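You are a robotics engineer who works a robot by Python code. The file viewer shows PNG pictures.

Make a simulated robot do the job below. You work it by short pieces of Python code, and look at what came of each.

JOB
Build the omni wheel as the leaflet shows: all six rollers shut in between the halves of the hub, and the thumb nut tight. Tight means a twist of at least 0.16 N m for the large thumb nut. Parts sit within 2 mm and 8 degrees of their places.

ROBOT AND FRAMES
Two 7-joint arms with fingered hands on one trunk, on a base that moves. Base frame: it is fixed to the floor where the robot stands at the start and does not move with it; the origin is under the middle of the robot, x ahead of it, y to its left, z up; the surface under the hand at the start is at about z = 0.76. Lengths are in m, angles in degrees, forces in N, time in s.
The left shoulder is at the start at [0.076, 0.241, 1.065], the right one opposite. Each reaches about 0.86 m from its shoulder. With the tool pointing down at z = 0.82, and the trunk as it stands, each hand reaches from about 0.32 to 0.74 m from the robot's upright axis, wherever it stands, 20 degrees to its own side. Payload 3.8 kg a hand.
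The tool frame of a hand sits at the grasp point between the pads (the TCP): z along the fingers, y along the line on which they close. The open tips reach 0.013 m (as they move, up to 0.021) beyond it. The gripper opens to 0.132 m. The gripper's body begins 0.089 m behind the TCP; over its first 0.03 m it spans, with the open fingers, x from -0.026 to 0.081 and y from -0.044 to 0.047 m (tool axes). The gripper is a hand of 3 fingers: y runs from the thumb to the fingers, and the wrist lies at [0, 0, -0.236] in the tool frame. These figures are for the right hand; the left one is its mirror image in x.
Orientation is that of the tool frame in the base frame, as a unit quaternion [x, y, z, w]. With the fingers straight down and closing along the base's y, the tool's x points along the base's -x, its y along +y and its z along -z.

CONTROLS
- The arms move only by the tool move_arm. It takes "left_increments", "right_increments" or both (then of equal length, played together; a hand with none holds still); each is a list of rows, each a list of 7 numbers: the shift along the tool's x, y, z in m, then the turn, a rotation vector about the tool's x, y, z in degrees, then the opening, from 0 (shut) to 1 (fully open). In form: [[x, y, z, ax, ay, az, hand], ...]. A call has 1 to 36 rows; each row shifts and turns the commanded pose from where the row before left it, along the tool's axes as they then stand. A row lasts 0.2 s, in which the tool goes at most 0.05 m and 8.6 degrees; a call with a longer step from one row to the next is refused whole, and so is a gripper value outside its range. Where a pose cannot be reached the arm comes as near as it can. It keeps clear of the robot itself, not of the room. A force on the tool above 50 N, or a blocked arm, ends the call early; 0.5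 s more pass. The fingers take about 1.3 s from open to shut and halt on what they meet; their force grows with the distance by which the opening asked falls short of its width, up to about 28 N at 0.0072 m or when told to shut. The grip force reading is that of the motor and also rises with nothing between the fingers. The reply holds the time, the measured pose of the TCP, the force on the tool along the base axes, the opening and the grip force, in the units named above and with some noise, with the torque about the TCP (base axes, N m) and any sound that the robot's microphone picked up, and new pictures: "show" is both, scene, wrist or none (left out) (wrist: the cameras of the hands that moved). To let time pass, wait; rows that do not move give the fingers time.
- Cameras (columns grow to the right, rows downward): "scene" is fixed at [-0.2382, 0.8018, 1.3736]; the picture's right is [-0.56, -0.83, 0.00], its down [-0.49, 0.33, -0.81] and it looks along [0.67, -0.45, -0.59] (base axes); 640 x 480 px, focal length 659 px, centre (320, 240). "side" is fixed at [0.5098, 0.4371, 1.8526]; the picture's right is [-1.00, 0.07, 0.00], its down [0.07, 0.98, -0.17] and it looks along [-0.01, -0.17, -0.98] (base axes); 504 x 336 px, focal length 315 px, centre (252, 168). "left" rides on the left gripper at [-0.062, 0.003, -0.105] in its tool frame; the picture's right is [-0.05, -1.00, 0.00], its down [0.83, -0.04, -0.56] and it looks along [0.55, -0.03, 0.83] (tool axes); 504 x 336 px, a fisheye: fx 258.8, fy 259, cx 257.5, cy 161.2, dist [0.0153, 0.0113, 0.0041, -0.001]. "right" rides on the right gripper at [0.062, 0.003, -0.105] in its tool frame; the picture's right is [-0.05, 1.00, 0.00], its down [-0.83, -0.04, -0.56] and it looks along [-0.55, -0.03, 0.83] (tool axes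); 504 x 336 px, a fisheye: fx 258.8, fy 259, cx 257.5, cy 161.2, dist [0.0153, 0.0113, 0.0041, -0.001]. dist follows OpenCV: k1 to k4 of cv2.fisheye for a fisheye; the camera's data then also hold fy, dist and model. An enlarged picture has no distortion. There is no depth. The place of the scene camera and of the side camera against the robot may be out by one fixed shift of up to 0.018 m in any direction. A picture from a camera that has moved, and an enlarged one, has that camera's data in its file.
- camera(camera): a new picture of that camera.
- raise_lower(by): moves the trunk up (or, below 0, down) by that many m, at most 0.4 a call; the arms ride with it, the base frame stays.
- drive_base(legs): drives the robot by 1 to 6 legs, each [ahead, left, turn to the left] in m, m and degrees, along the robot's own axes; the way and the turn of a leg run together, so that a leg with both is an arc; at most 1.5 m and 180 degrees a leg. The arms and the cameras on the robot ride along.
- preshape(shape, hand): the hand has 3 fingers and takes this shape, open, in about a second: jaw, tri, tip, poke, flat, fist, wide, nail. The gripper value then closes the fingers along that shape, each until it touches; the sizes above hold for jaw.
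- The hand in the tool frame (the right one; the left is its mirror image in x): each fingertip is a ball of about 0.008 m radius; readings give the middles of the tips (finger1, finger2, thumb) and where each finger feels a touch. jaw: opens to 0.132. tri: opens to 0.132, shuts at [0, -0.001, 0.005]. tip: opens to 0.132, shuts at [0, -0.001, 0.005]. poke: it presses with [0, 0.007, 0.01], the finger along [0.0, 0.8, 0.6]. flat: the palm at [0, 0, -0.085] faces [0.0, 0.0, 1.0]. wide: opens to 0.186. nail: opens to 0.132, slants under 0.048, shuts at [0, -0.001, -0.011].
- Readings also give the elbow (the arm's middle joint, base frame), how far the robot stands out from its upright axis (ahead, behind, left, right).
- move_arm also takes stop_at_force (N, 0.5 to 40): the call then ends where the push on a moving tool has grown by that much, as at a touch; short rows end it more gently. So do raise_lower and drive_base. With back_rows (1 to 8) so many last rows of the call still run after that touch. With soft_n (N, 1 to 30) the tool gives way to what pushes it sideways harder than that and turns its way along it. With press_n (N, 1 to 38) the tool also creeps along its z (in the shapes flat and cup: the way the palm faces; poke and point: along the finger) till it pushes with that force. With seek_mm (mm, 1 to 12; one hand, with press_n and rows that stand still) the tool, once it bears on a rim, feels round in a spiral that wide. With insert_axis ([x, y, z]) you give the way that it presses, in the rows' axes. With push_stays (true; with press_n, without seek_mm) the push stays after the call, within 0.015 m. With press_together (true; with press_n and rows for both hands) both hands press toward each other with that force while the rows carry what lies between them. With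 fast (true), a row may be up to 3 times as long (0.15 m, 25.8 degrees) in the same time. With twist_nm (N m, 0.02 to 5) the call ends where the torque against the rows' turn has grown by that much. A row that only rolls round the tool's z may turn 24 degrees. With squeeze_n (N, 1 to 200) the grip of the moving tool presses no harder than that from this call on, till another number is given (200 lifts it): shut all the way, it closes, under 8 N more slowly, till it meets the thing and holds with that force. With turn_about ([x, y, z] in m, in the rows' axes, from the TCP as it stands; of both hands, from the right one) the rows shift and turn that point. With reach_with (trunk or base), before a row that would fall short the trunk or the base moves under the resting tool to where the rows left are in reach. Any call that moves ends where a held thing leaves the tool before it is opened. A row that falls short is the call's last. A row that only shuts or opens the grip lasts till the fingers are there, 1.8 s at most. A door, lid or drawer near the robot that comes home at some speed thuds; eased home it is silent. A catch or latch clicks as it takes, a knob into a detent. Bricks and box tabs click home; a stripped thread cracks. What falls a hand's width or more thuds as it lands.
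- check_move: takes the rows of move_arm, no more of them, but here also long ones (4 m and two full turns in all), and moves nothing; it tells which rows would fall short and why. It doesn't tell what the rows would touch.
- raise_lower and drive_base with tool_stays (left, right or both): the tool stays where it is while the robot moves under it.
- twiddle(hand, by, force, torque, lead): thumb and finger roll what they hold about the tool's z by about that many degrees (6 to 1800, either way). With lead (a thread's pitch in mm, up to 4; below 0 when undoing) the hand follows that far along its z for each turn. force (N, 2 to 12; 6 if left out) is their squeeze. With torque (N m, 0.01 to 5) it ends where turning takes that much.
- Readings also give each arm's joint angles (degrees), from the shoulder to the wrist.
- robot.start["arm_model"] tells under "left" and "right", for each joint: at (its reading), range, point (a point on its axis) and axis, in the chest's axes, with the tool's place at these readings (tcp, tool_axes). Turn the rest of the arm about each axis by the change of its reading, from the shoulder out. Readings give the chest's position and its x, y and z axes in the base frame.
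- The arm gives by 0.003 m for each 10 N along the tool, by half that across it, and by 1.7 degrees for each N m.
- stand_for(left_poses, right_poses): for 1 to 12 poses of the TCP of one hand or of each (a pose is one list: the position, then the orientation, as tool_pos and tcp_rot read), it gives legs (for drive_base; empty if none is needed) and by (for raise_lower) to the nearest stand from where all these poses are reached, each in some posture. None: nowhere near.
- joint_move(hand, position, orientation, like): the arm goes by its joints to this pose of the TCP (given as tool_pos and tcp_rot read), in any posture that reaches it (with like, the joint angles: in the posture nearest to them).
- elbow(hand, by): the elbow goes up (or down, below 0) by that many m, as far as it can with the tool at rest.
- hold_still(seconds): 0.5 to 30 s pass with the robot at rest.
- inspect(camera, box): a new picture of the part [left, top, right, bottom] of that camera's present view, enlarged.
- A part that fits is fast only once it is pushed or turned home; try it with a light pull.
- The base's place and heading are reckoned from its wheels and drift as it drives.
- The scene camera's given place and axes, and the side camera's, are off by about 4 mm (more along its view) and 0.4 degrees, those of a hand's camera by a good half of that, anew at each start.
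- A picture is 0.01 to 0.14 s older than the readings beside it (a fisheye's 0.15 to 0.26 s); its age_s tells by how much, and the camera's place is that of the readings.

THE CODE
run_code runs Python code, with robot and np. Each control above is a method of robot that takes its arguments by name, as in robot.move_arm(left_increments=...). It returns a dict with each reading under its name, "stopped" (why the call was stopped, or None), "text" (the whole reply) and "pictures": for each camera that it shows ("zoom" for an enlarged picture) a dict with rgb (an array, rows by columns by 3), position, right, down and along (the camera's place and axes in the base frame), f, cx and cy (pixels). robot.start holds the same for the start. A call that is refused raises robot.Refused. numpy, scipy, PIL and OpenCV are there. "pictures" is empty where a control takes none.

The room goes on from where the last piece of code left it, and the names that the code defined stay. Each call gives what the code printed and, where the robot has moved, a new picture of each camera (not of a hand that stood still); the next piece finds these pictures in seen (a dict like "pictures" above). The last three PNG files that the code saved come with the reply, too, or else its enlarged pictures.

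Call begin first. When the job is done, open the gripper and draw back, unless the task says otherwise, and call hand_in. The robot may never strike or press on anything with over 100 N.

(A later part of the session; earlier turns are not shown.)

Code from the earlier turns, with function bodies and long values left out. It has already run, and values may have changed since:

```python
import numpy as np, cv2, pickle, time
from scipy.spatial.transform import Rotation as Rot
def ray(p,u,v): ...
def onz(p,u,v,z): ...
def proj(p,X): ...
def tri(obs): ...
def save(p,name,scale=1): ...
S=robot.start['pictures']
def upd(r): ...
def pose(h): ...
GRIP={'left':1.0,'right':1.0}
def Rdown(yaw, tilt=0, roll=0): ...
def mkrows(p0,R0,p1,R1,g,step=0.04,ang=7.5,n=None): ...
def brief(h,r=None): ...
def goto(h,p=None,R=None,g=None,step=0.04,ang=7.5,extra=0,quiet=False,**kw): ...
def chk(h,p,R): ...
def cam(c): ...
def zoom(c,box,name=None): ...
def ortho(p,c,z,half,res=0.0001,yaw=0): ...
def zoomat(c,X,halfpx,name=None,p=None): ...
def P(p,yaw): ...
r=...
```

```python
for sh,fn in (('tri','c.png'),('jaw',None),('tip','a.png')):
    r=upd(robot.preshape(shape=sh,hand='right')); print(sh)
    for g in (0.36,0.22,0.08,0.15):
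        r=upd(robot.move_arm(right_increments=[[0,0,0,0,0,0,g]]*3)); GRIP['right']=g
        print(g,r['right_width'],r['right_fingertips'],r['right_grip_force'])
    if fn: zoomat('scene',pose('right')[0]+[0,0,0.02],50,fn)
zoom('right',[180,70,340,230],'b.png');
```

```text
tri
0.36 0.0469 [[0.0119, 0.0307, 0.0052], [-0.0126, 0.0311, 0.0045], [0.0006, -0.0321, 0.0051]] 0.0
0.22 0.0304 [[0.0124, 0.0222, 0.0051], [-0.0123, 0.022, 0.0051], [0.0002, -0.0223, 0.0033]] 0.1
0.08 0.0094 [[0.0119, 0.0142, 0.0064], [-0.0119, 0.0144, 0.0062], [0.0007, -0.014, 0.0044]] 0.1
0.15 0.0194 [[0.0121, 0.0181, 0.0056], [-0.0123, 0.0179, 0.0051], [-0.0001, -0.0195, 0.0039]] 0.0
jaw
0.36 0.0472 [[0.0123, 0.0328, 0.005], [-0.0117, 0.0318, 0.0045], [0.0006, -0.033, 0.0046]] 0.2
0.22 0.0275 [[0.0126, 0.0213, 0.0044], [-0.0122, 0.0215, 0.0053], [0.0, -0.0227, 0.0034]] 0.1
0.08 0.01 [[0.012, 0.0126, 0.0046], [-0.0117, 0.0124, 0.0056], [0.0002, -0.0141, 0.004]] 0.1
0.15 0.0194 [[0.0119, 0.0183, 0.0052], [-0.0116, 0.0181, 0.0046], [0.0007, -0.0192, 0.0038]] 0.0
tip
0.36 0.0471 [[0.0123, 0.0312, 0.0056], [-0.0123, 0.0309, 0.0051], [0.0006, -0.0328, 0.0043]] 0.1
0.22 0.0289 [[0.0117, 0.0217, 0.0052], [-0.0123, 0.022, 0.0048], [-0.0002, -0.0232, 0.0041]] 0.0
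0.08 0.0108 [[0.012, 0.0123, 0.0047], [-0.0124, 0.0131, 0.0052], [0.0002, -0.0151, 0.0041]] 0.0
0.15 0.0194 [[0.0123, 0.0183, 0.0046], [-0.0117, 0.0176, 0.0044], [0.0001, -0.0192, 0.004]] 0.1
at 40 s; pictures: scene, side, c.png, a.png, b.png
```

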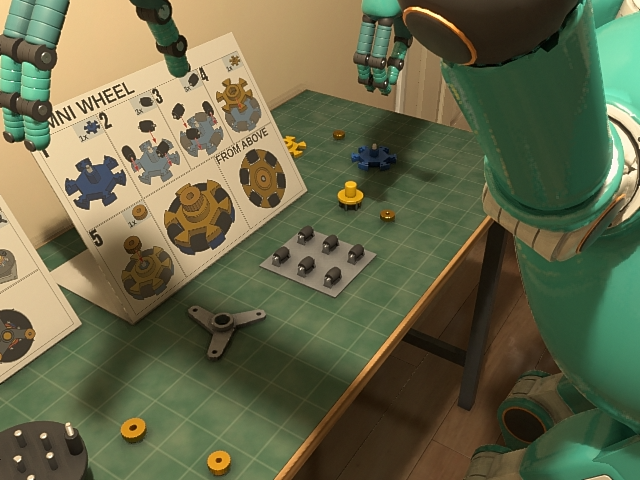

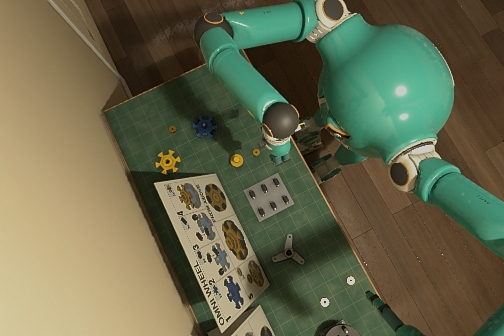

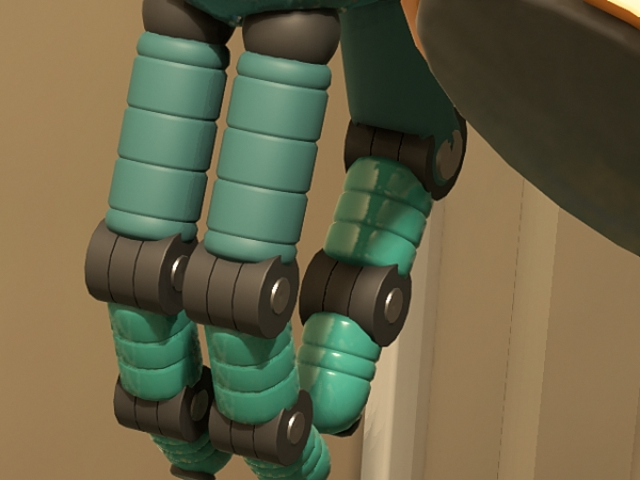

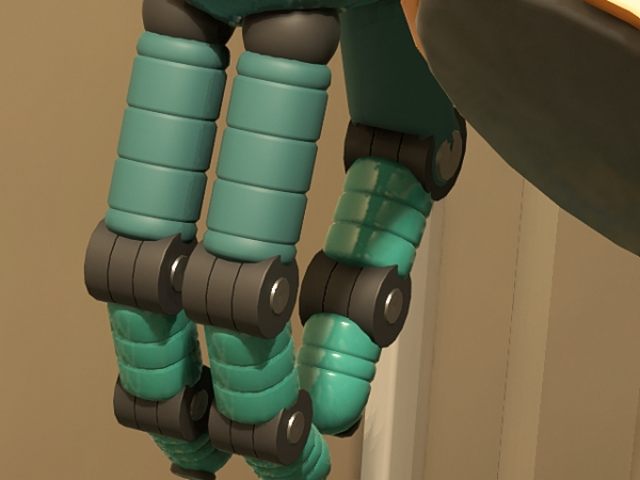

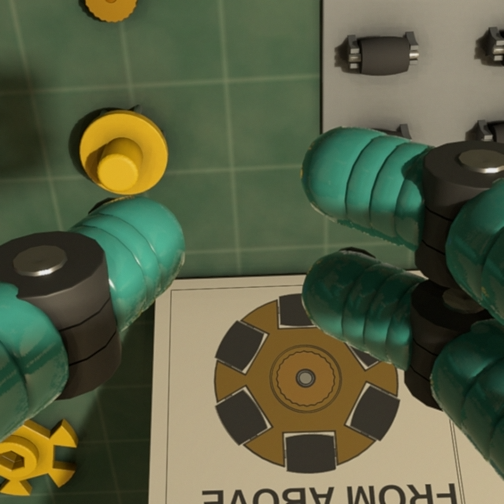

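```python
upd(robot.preshape(shape='jaw',hand='right')); GRIP['right']=1.0
print(chk('right',[0.655,0.08,0.86],Rdown(22.4)))
goto('right',[0.62,0.08,1.0],Rdown(22.4))
r=goto('right',[0.655,0.08,0.86],Rdown(22.4),extra=2); print(r['text'])
VIEWS=[]
def snap(h,X,half,name=None,tag=''):
    r=upd(robot.hold_still(seconds=0.5))
    full=cam(h); z=zoomat(h,X,half,name,p=full)
    p,R=pose(h)
    v=dict(h=h,full=full,z=z,p=p,q=R.as_quat(),tag=tag); VIEWS.append(v); return v
v=snap('right',[0.655,0.08,0.755],70,'a.png','blue')
print({k:x for k,x in v['z'].items() if k!='rgb'})
print({k:x for k,x in v['full'].items() if k!='rgb'})
```

```text
every row is in reach
right fingertips at the last pose, as now bent (base frame): [[0.616, 0.142, 0.854], [0.638, 0.151, 0.854], [0.683, 0.012, 0.855]]
right pos [0.6202 0.0813 1.0017] yaw 22.4 z [-0.0024  0.0016 -1.    ] F [0.7, -0.3, 0.6] M [-0.03, 0.02, -0.01] w 0.1319 gf 0.2 stop None
right pos [0.6547 0.078  0.8589] yaw 22.3 z [ 0.  0. -1.] F [-0.5, 0.6, 0.4] M [0.0, 0.0, 0.0] w 0.1319 gf 0.1 stop None
time_s: 43.7
left_tool_pos: [0.2436, 0.664, 1.1825]
left_tcp_rot: [-0.195, 0.981, 0.0, -0.001]
left_ft_force: [0.5, 0.4, 0.4]
left_mean force: [-0.03, 0.15, 0.03]
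left_moment: [-0.02, 0.03, 0.01]
left_width: 0.1318
left_grip_force: 0.1
left_shape: jaw
left_fingertips: [[-0.0118, 0.0739, 0.0047], [0.0123, 0.0742, 0.0054], [-0.0002, -0.0743, 0.0036]]
left_joint angles: [43.3, 139.4, -6.7, 78.0, -45.3, 109.1, -91.6]
left_elbow: [0.004, 0.5358, 1.3009]
right_tool_pos: [0.6547, 0.078, 0.8589]
right_tcp_rot: [-0.193, 0.981, 0.0, 0.0]
right_ft_force: [-0.5, 0.6, 0.4]
right_mean force: [-0.04, 0.11, -0.07]
right_moment: [0.0, 0.0, 0.0]
right_width: 0.1319
right_grip_force: 0.1
right_shape: jaw
right_fingertips: [[0.0119, 0.074, 0.0044], [-0.012, 0.0739, 0.0051], [0.0002, -0.0746, 0.0041]]
right_joint angles: [103.7, 69.6, -70.2, 103.6, 93.7, -88.6, -32.1]
right_elbow: [0.5739, -0.2101, 1.0992]
right joints allow a turn about the tool's z of: [200.0, -140.0]
trunk travel left (down, up): [-0.375, 0.106]
robot x, y, heading: [0.0946, 0.0744, 22.4]
stands out: [0.567, 0.28, 0.573, 0.513]
chest position: [0.1351, 0.0894, 1.0757]
chest axes: [[0.826, 0.3413, -0.4486], [-0.3819, 0.9242, -0.0001], [0.4146, 0.1714, 0.8937]]
{'position': array([0.5964, 0.0563, 0.9632]), 'right': array([-0.3313,  0.9435,  0.0008]), 'down': array([0.7854, 0.2754, 0.5544]), 'along': array([ 0.5228,  0.1843, -0.8323]), 'f': 808.8, 'cx': 238.7, 'cy': 523.3, 'age_s': 0.218}
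{'position': array([0.5964, 0.0563, 0.9632]), 'right': array([-0.3313,  0.9435,  0.0008]), 'down': array([0.7854, 0.2754, 0.5544]), 'along': array([ 0.5228,  0.1843, -0.8323]), 'f': 258.8, 'cx': 257.5, 'cy': 161.2, 'fy': 259.0, 'dist': array([ 0.0153,  0.0113,  0.0041, -0.001 ]), 'model': 'fisheye', 'age_s': 0.218}
at 44 s; pictures: scene, right, side, a.png
```

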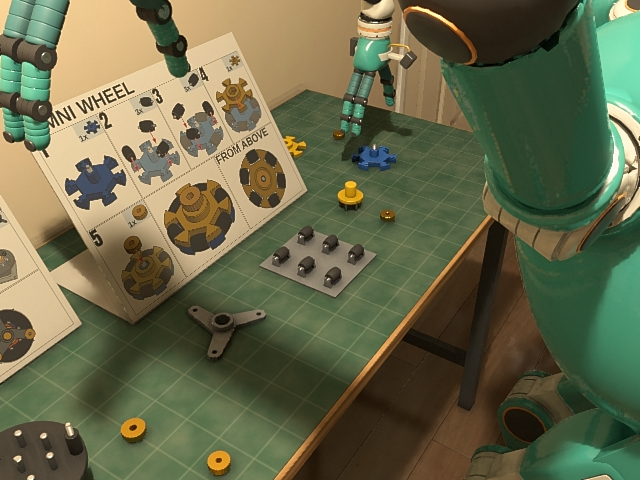

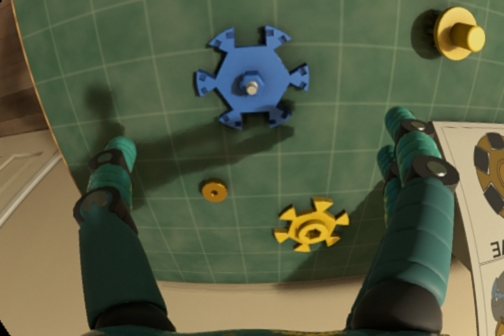

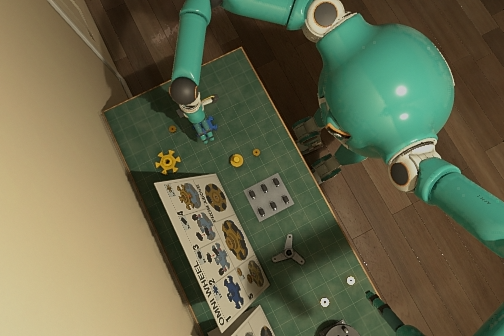

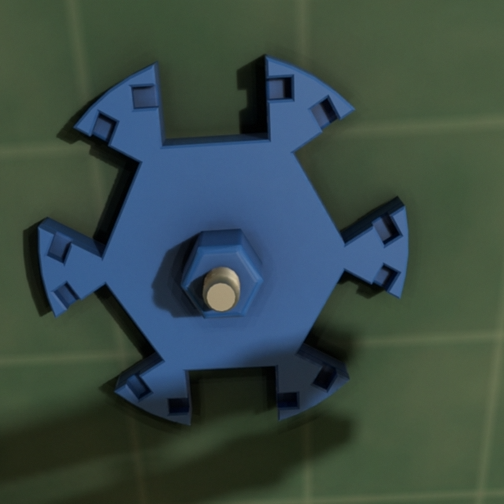

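```python
HB=np.array([0.648,0.075,0.757])
print(onz(v['z'],225,255,0.757))
HB=onz(v['z'],225,255,0.757)
ims=[]
for yaw,z in ((22.4,0.81),(-37.6,0.81),(-97,0.82),(82.4,0.81),(130,0.82)):
    t=chk('right',[HB[0],HB[1],z],Rdown(yaw)); print(yaw,t.split('\n')[0])
    if 'every row' not in t: continue
    if yaw==82.4: goto('right',[HB[0],HB[1],0.82],Rdown(0),quiet=True)
    r=goto('right',[HB[0],HB[1],z],Rdown(yaw),extra=2)
    v=snap('right',HB,85,None,'blue'); ims.append(v['z']['rgb'])
print([i.shape for i in ims])
ims=[cv2.resize(i,(504,504)) for i in ims]
while len(ims)<6: ims.append(ims[0]*0)
save(np.vstack([np.hstack(ims[:3]),np.hstack(ims[3:6])]),'a.png')
```

```text
[0.6508 0.0719 0.757 ]
22.4 every row is in reach
right pos [0.651  0.0726 0.81  ] yaw 22.6 z [ 0.0031 -0.0055 -1.    ] F [0.0, -0.7, 0.2] M [-0.01, 0.01, 0.03] w 0.1319 gf 0.1 stop None
-37.6 every row is in reach
right pos [0.6512 0.0716 0.811 ] yaw -37.4 z [-0.0031  0.0032 -1.    ] F [0.4, 0.1, -0.2] M [0.02, 0.0, -0.01] w 0.1319 gf 0.1 stop None
-97 every row is in reach
right pos [0.65   0.0735 0.8186] yaw -97.1 z [ 0.0011 -0.0043 -1.    ] F [-0.2, -0.3, 0.8] M [0.0, 0.0, 0.01] w 0.1319 gf 0.1 stop None
82.4 every row is in reach
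right pos [0.6515 0.0742 0.8083] yaw 82.1 z [ 0.0015  0.0013 -1.    ] F [0.4, -0.6, -0.6] M [0.0, -0.02, -0.01] w 0.1319 gf 0.1 stop None
130 every row is in reach
right pos [0.6503 0.0712 0.8223] yaw 130.1 z [-0.0025 -0.0054 -1.    ] F [-0.5, -0.1, -0.1] M [0.03, 0.01, -0.03] w 0.1319 gf 0.1 stop None
[(504, 504, 3), (504, 504, 3), (504, 504, 3), (504, 504, 3), (504, 504, 3)]
at 60 s; pictures: scene, right, side, a.png
```

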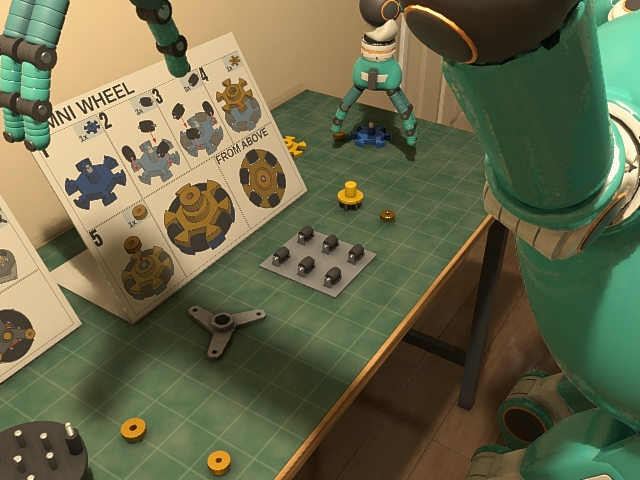

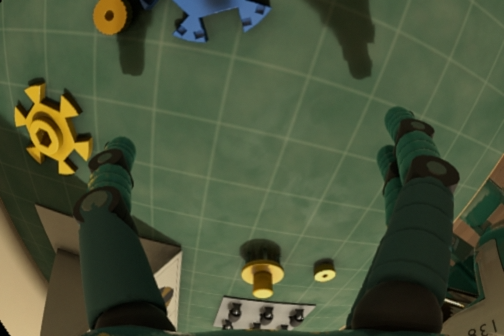

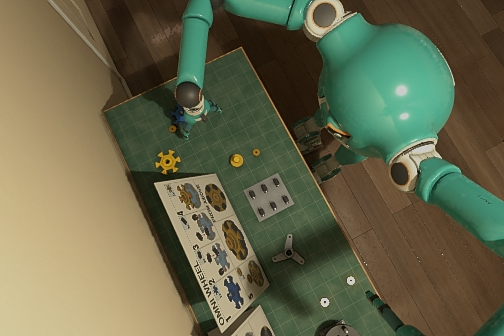

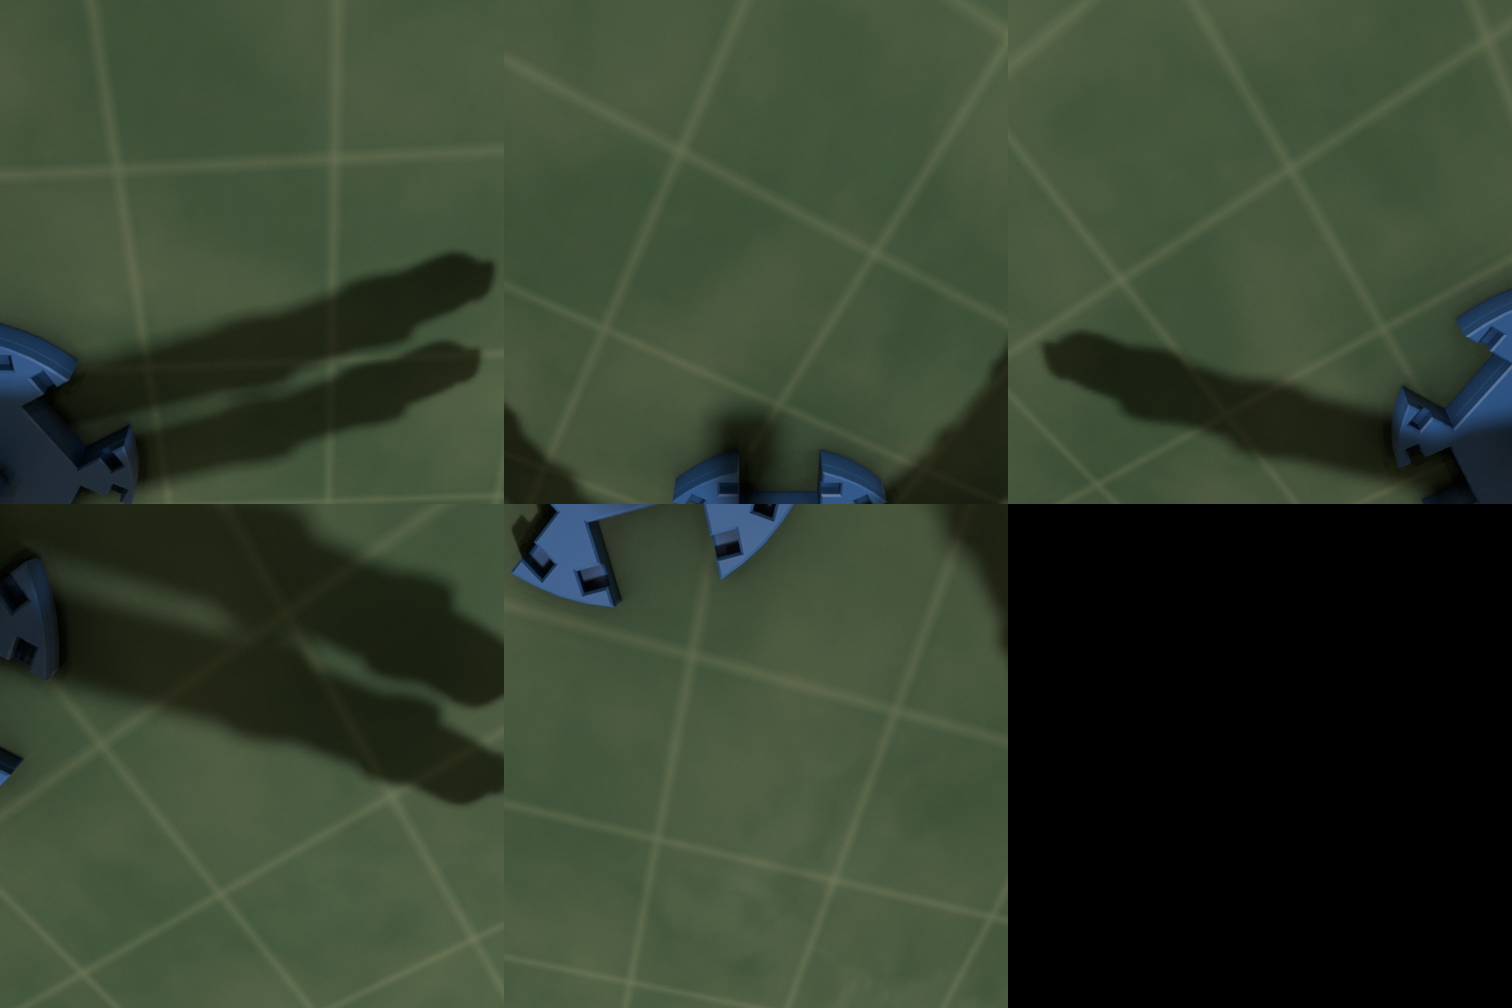

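```python
ims=[v['full']['rgb'] for v in VIEWS]
save(np.vstack([np.hstack(ims[:3]),np.hstack(ims[3:6])]),'a.png')
for v in VIEWS: print(v['p'])
r=upd(robot.hold_still(seconds=1)); print(r['text'])
zoom('scene',[300,100,420,190],'b.png')
zoom('side',[140,80,270,190],'c.png');
```

```text
[0.6549 0.0778 0.8586]
[0.6512 0.0725 0.8099]
[0.6511 0.0714 0.8108]
[0.6499 0.0736 0.8187]
[0.6515 0.0741 0.8083]
[0.6502 0.0713 0.8223]
time_s: 60.8
left_tool_pos: [0.2438, 0.6639, 1.1827]
left_tcp_rot: [-0.195, 0.981, 0.001, 0.0]
left_ft_force: [0.5, 0.0, 0.0]
left_mean force: [-0.39, 0.27, 0.12]
left_moment: [-0.03, -0.03, 0.02]
left_width: 0.1318
left_grip_force: 0.1
left_shape: jaw
left_fingertips: [[-0.0118, 0.0739, 0.0047], [0.0123, 0.0742, 0.0054], [-0.0002, -0.0743, 0.0036]]
left_joint angles: [43.3, 139.3, -6.8, 78.1, -45.3, 109.0, -91.5]
left_elbow: [0.0024, 0.5319, 1.3036]
right_tool_pos: [0.6502, 0.0713, 0.8222]
right_tcp_rot: [0.906, -0.423, 0.0, 0.003]
right_ft_force: [0.0, 0.6, 0.1]
right_mean force: [-0.03, 0.03, -0.03]
right_moment: [0.01, 0.0, 0.0]
right_width: 0.1319
right_grip_force: 0.0
right_shape: jaw
right_fingertips: [[0.0119, 0.074, 0.0044], [-0.012, 0.0739, 0.0051], [0.0002, -0.0746, 0.0041]]
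right_joint angles: [99.7, 69.6, -71.7, 105.1, 90.2, -84.8, -139.0]
right_elbow: [0.5749, -0.2148, 1.0813]
trunk travel left (down, up): [-0.375, 0.106]
robot x, y, heading: [0.0946, 0.0744, 22.4]
stands out: [0.595, 0.28, 0.573, 0.518]
chest position: [0.1354, 0.0882, 1.0759]
chest axes: [[0.8266, 0.3416, -0.4472], [-0.3819, 0.9242, 0.0], [0.4133, 0.1708, 0.8944]]
at 61 s; pictures: scene, side, a.png, b.png, c.png
```

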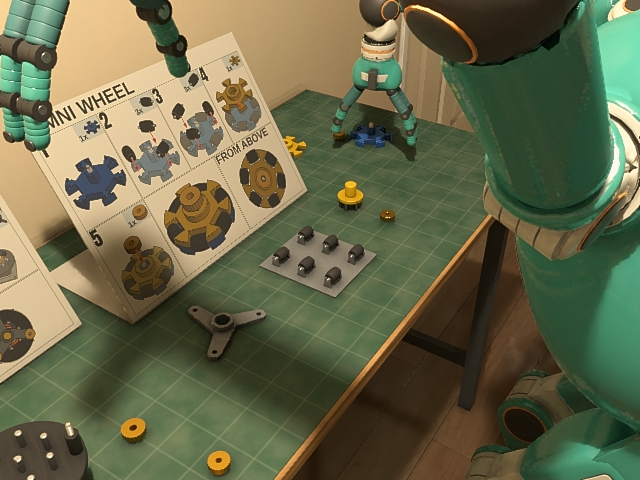

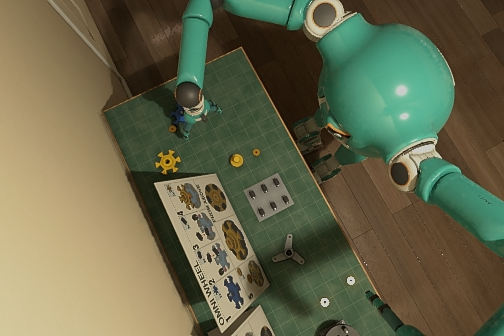

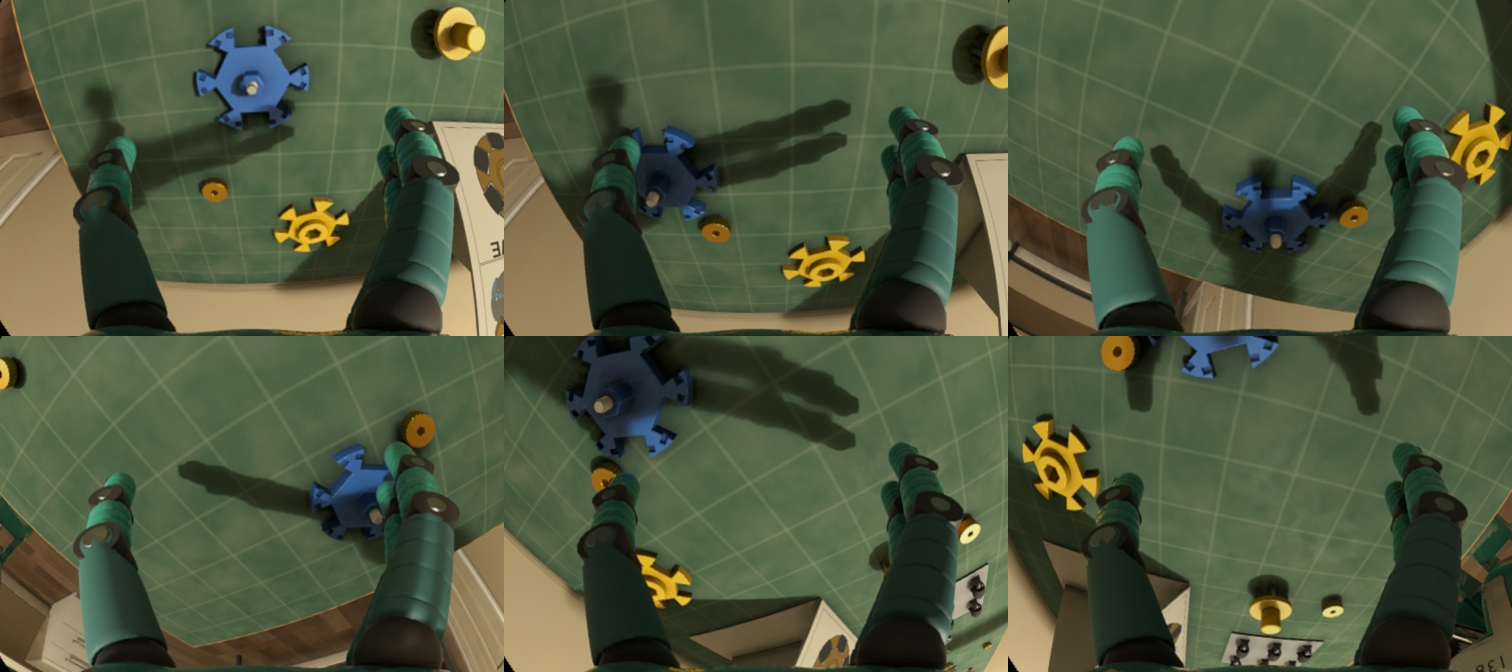

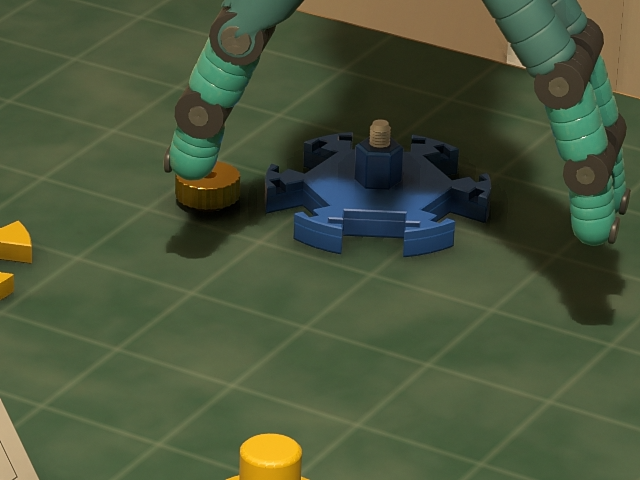

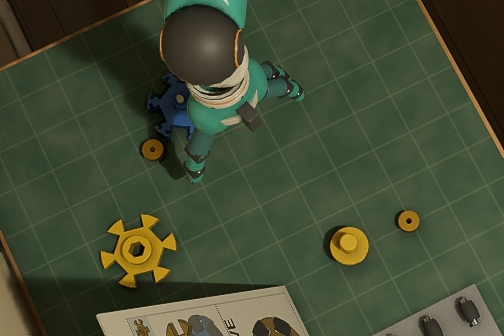

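```python
X,e=tri([(VIEWS[2]['full'],1276-1008,242),(VIEWS[4]['full'],603-504,404-336),(VIEWS[1]['full'],652-504,199)]); print('stud top',X,e)
HB=np.array([X[0],X[1],0.757])
goto('right',[0.66,0.06,0.85],Rdown(90),quiet=True)
ims=[];N0=len(VIEWS)
for yaw,z in ((82.4,0.83),(22.4,0.82),(-37.6,0.83),(-97,0.82),(-150,0.83)):
    t=chk('right',[HB[0],HB[1],z],Rdown(yaw)); print(yaw,t.split('\n')[0])
    if 'every row' not in t: continue
    r=goto('right',[HB[0],HB[1],z],Rdown(yaw),extra=2)
    v=snap('right',HB,85,None,'blue2'); ims.append(v['z']['rgb'])
ims=[cv2.resize(i,(504,504)) for i in ims]
while len(ims)<6: ims.append(ims[0]*0)
save(np.vstack([np.hstack(ims[:3]),np.hstack(ims[3:6])]),'a.png')
```

```text
stud top [0.7239 0.0186 0.7931] [0.000507942836798717, 0.0006456282228049547, 0.001012638872355642]
82.4 every row is in reach
right pos [0.7248 0.0175 0.8265] yaw 82.7 z [-0.0056  0.0004 -1.    ] F [-0.4, 0.1, -0.2] M [-0.03, 0.04, -0.02] w 0.1319 gf 0.1 stop None
22.4 every row is in reach
right pos [0.7246 0.0214 0.8215] yaw 22.3 z [ 0.  0. -1.] F [-0.9, 0.4, 0.1] M [0.01, 0.0, 0.01] w 0.1319 gf 0.1 stop None
-37.6 every row is in reach
right pos [0.7233 0.0174 0.8313] yaw -37.7 z [ 0.0012 -0.0025 -1.    ] F [-0.4, 0.7, 0.2] M [0.0, 0.02, -0.03] w 0.1319 gf 0.1 stop None
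-97 every row is in reach
right pos [0.7244 0.0187 0.8176] yaw -97.5 z [ 0.0028 -0.0002 -1.    ] F [0.3, 0.5, 0.2] M [-0.03, -0.01, -0.01] w 0.1319 gf 0.0 stop None
-150 every row is in reach
right pos [0.7223 0.0187 0.8319] yaw -149.6 z [ 0.0025 -0.0014 -1.    ] F [-0.1, 0.7, 0.4] M [0.01, 0.03, 0.03] w 0.1319 gf 0.0 stop None
at 75 s; pictures: scene, right, side, a.png
```

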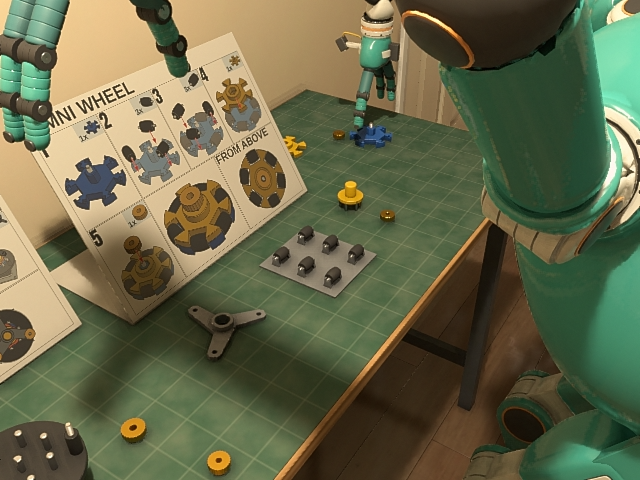

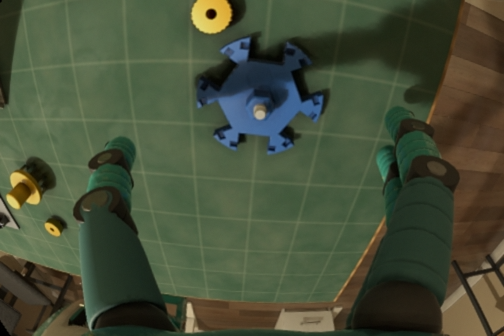

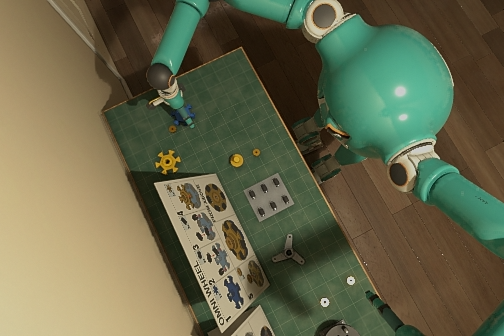

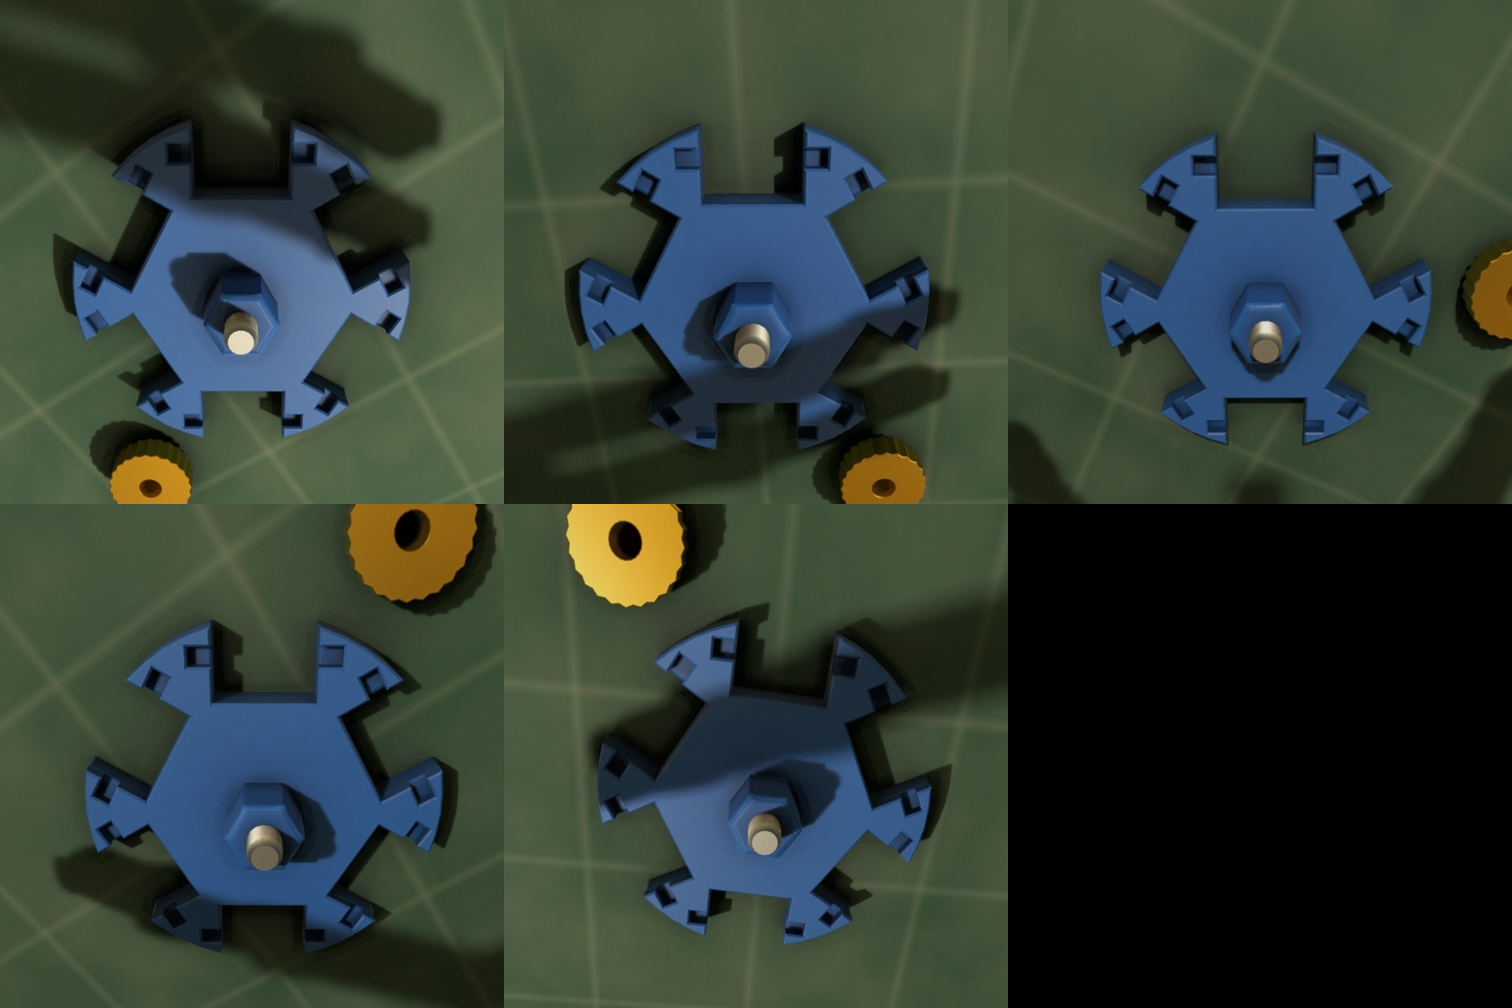

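```python
lib3=r'''
from scipy.optimize import least_squares
from scipy import ndimage as ndi
CAL={'right':np.zeros(6),'left':np.zeros(6)}   # shift (camera axes, m), turn (camera axes, rad)
def cal(p,h='right',c=None):
    c=CAL[h] if c is None else c
    M=np.stack([p['right'],p['down'],p['along']],1)
    U,_,Vt=np.linalg.svd(M); M=U@Vt
    q=dict(p); q['position']=np.array(p['position'])+M@c[:3]
    M2=M@Rot.from_rotvec(c[3:]).as_matrix()
    q['right'],q['down'],q['along']=M2.T
    return q
def Rz(a):
    a=np.radians(a); return np.array([[np.cos(a),-np.sin(a),0],[np.sin(a),np.cos(a),0],[0,0,1]])
'''
open('lib3.py','w').write(lib3); exec(lib3)
V=VIEWS[N0:N0+5]
clk=[dict(stud=(240.5,342),nut=(150.5,488),n=[(192,198),(291,198)],f=[(203,391),(284,391)],k=1),
dict(stud=(248,355),nut=(380,487),n=[(198,204),(301,203)],f=[(212,402),(295,402)],k=0),
dict(stud=(258,350),n=[(209,209),(306,209)],f=[(218,398),(297,398)],k=-1),
dict(stud=(264.5,353),nut=(412,25),n=[(213,199),(317,199)],f=[(222,401),(305,401)],k=-2),
dict(stud=(260,338),nut=(121,36),n=[(227,192),(323,203)],f=[(206,385),(285,394)],k=-3)]
def res(x,show=False):
    c=x[:6]; hx,hy,hz,ya,ri,hw,sh=x[6:13]; nut=x[13:16]; out=[]
    for v,k in zip(V,clk):
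        p=cal(v['z'],c=c); R=Rz(ya+60*k['k']); C=np.array([hx,hy,hz])
        Xs=[C+[0,0,sh],C+R@[-ri,-hw,0],C+R@[-ri,hw,0],C+R@[ri,-hw,0],C+R@[ri,hw,0]]; uv=[k['stud'],*k['n'],*k['f']]
        if 'nut' in k: Xs.append(nut); uv.append(k['nut'])
        e=proj(p,np.array(Xs))-np.array(uv); out+=list(e.ravel())
        if show: print(np.round(e.ravel(),1))
    return np.r_[out,c[:3]/0.002,c[3:]/0.004]
x0=np.r_[np.zeros(6),0.724,0.0186,0.765,20,0.027,0.013,0.028,0.77,0.07,0.765]
s=least_squares(res,x0,x_scale=np.r_[[1e-3]*9,1,[1e-3]*6]); print(s.x); res(s.x,True)
CAL['right']=s.x[:6]; xh=s.x
ims=[ortho(cal(v['z']),xh[6:8],xh[8],0.05,0.0002,xh[9]) for v in V]
ims.append(np.median(np.array(ims),0).astype(np.uint8))
save(np.vstack([np.hstack(ims[:3]),np.hstack(ims[3:6])]),'a.png')
```

```text
[ 0.0003 -0.0046 -0.0016 -0.0028 -0.0033 -0.0019  0.7262  0.0178  0.7644 19.7106  0.0271  0.0119  0.0244  0.7658  0.0727  0.7659]
[ 2.2  2.4  1.9  1.5  0.5  1.5 -0.3  2.4  0.9  2.3  1.3  2. ]
[-0.1 -0.8 -0.2  0.3 -2.4  0.8 -2.3 -0.1 -0.9 -0.3 -0.5 -1.3]
[-2.2  0.5 -1.  -0.1 -2.6 -0.5 -2.4  0.2 -0.8  0.1]
[ 0.4 -1.3  0.4 -1.2 -0.5 -1.1 -1.7 -1.5  1.5 -1.3  0.5 -0.2]
[ 1.4 -0.7  1.2 -2.1 -0.1  0.4  1.6 -1.1  2.8 -0.5  1.1 -0.2]
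at 75 s; pictures: a.png
```

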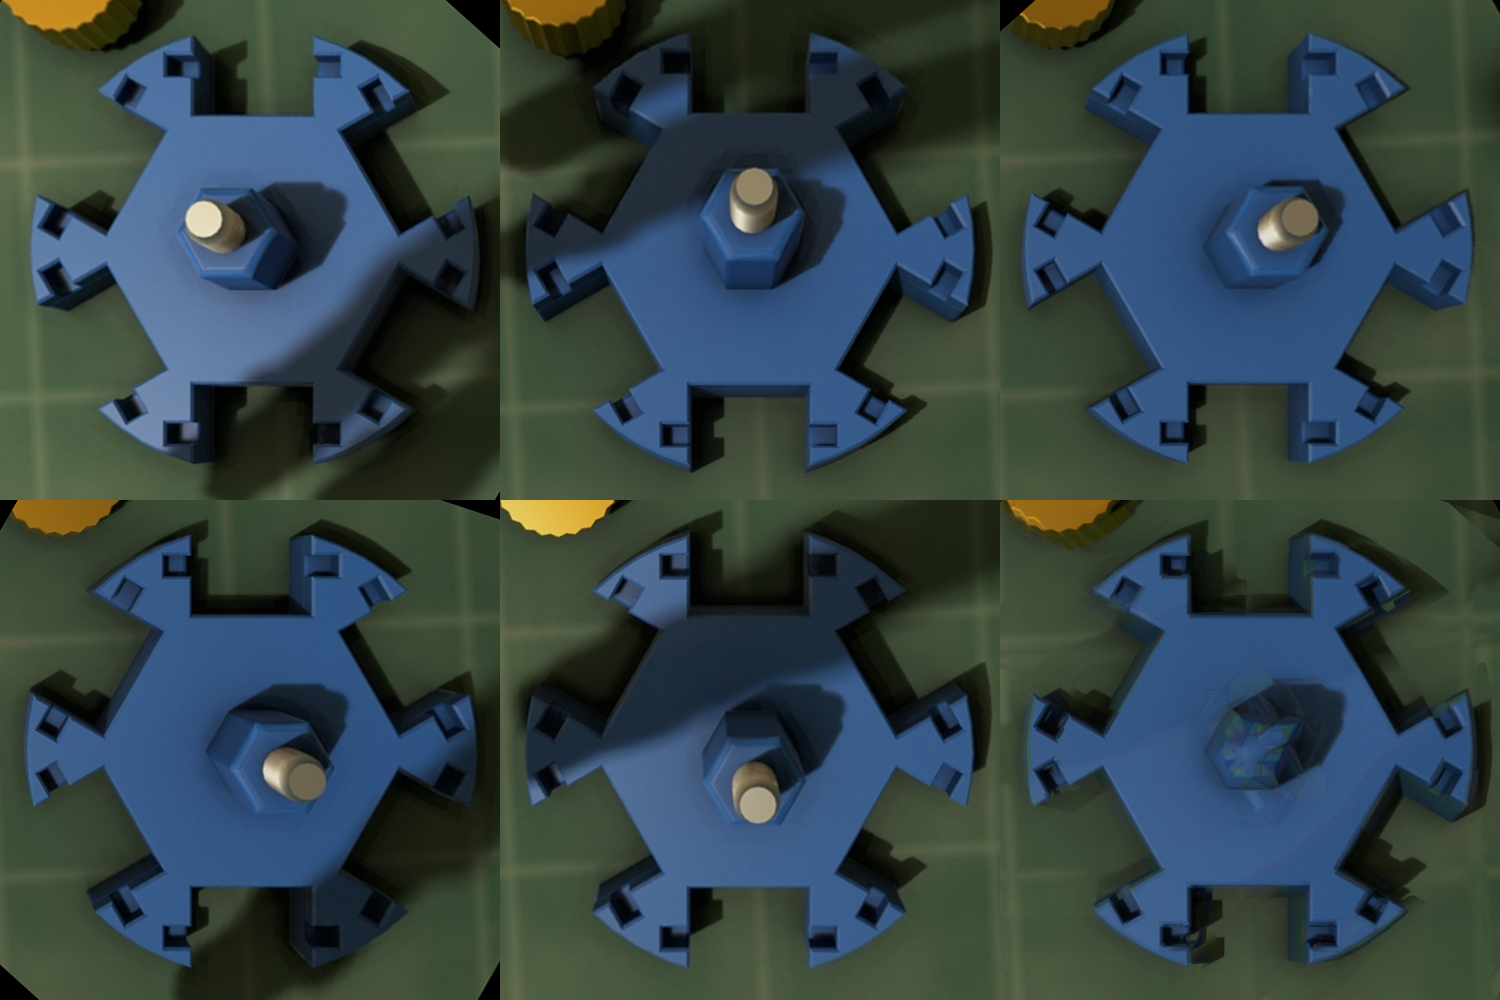

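```python
goto('right',[0.70,0.03,0.88],Rdown(-100),quiet=True)
goto('right',[0.55,0.15,0.90],Rdown(0),quiet=True)
TR=np.array([0.425,0.352,0.77])
ims=[];N1=len(VIEWS)
for yaw,z in ((18.6,0.84),(63,0.83),(108.6,0.83),(-30,0.84),(-71.4,0.83)):
    t=chk('right',[TR[0],TR[1],z],Rdown(yaw)); print(yaw,t.split('\n')[0])
    if 'every row' not in t: continue
    if yaw==18.6: goto('right',[TR[0],TR[1],0.89],Rdown(yaw),quiet=True)
    r=goto('right',[TR[0],TR[1],z],Rdown(yaw),extra=2); print(r['right_joint angles'])
    v=snap('right',TR,100,None,'tray'); ims.append(v['z']['rgb'])
ims=[cv2.resize(i,(504,504)) for i in ims]
while len(ims)<6: ims.append(ims[0]*0)
save(np.vstack([np.hstack(ims[:3]),np.hstack(ims[3:6])]),'a.png')
```

```text
18.6 every row is in reach
right pos [0.4249 0.3512 0.8375] yaw 18.9 z [-0.0007  0.0039 -1.    ] F [0.7, 0.7, -0.5] M [0.0, 0.01, -0.03] w 0.1319 gf 0.0 stop None
[116.1, 18.0, -75.1, 88.1, 88.8, -89.3, 8.4]
63 every row is in reach
right pos [0.4242 0.3539 0.8309] yaw 62.9 z [-0.0038  0.0024 -1.    ] F [0.2, -0.5, -0.3] M [0.02, 0.02, -0.01] w 0.1319 gf 0.1 stop None
[116.0, 17.5, -75.8, 87.5, 88.7, -88.7, -35.7]
108.6 every row is in reach
right pos [0.4255 0.3513 0.829 ] yaw 109.1 z [ 0.0016 -0.0012 -1.    ] F [0.5, -0.3, 0.6] M [-0.03, -0.01, 0.01] w 0.1319 gf 0.0 stop None
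[116.4, 17.9, -76.3, 88.1, 88.7, -88.5, -81.6]
-30 every row is in reach
right pos [0.4254 0.3521 0.8417] yaw -30.0 z [ 0.0044  0.0009 -1.    ] F [0.1, -0.8, -0.5] M [0.01, 0.02, 0.02] w 0.1319 gf 0.0 stop None
[117.4, 18.5, -75.6, 88.7, 89.7, -89.0, 57.7]
-71.4 every row is in reach
right pos [0.4245 0.3515 0.8289] yaw -71.4 z [ 0.  0. -1.] F [-0.3, 1.0, -0.7] M [-0.01, 0.01, 0.03] w 0.1319 gf 0.0 stop None
[115.9, 17.9, -76.0, 88.3, 88.3, -88.7, 99.1]
at 94 s; pictures: scene, right, side, a.png
```

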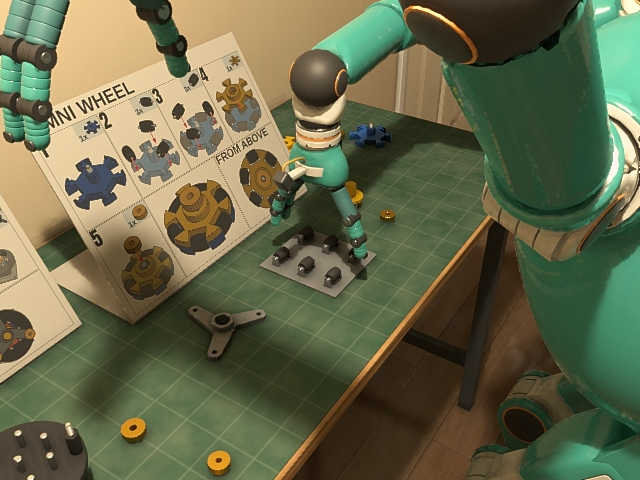

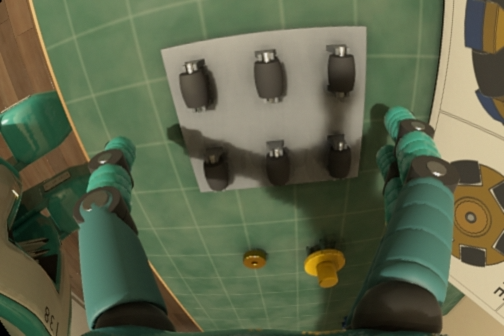

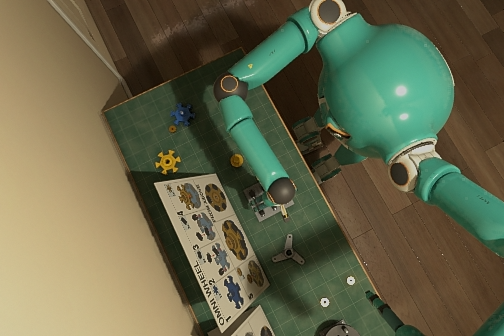

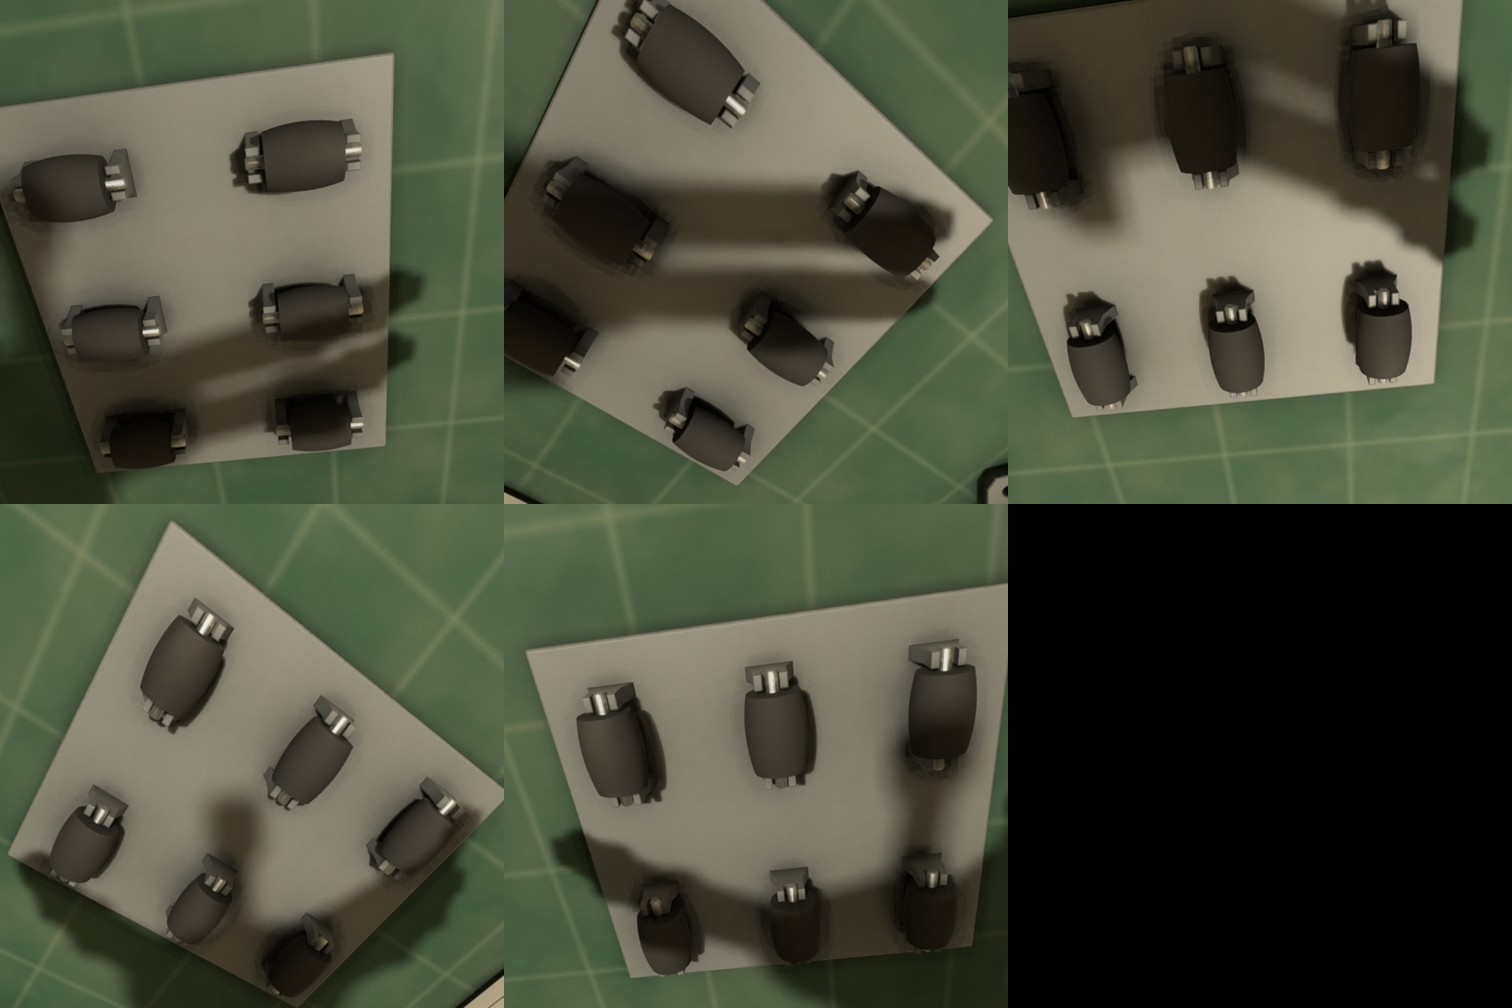

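```python
T=[cal(v['z']) for v in VIEWS[N1:N1+5]]
# tray corner near-left
c1=tri([(T[0],393,55),(T[1],992-504,220),(T[2],1434-1008,383),(T[3],171,521-504),(T[4],527-504,650-504)]);print(c1)
c2=tri([(T[0],385,445),(T[1],737-504,485),(T[2],1073-1008,416)]);print(c2)
c3=tri([(T[3],8,854-504),(T[4],630-504,977-504)]);print(c3)
pin=tri([(T[0],354,151),(T[3],211,622-504),(T[4],600-504,704-504)]);print('pin',pin)
zr=pin[0][2]
ims=[ortho(t,TR,zr-0.001,0.075,0.0003,20) for t in T]
ims.append(np.median(np.array(ims),0).astype(np.uint8))
save(np.vstack([np.hstack(ims[:3]),np.hstack(ims[3:6])]),'a.png')
```

```text
(array([0.3498, 0.373 , 0.7554]), [0.0007938176874507374, 0.0006301365657102153, 0.0004322370347941463, 0.0008485580887586071, 0.0005417707600261403])
(array([0.4812, 0.4275, 0.7554]), [0.00024836376313226607, 0.000538461818895465, 0.00034177224510434395])
(array([0.3973, 0.2597, 0.7604]), [0.00028506903195286824, 0.0002850690319528689])
pin (array([0.3752, 0.3688, 0.7714]), [0.0009031276024812811, 0.0015331124481431956, 0.0008491553840281205])
at 94 s; pictures: a.png
```

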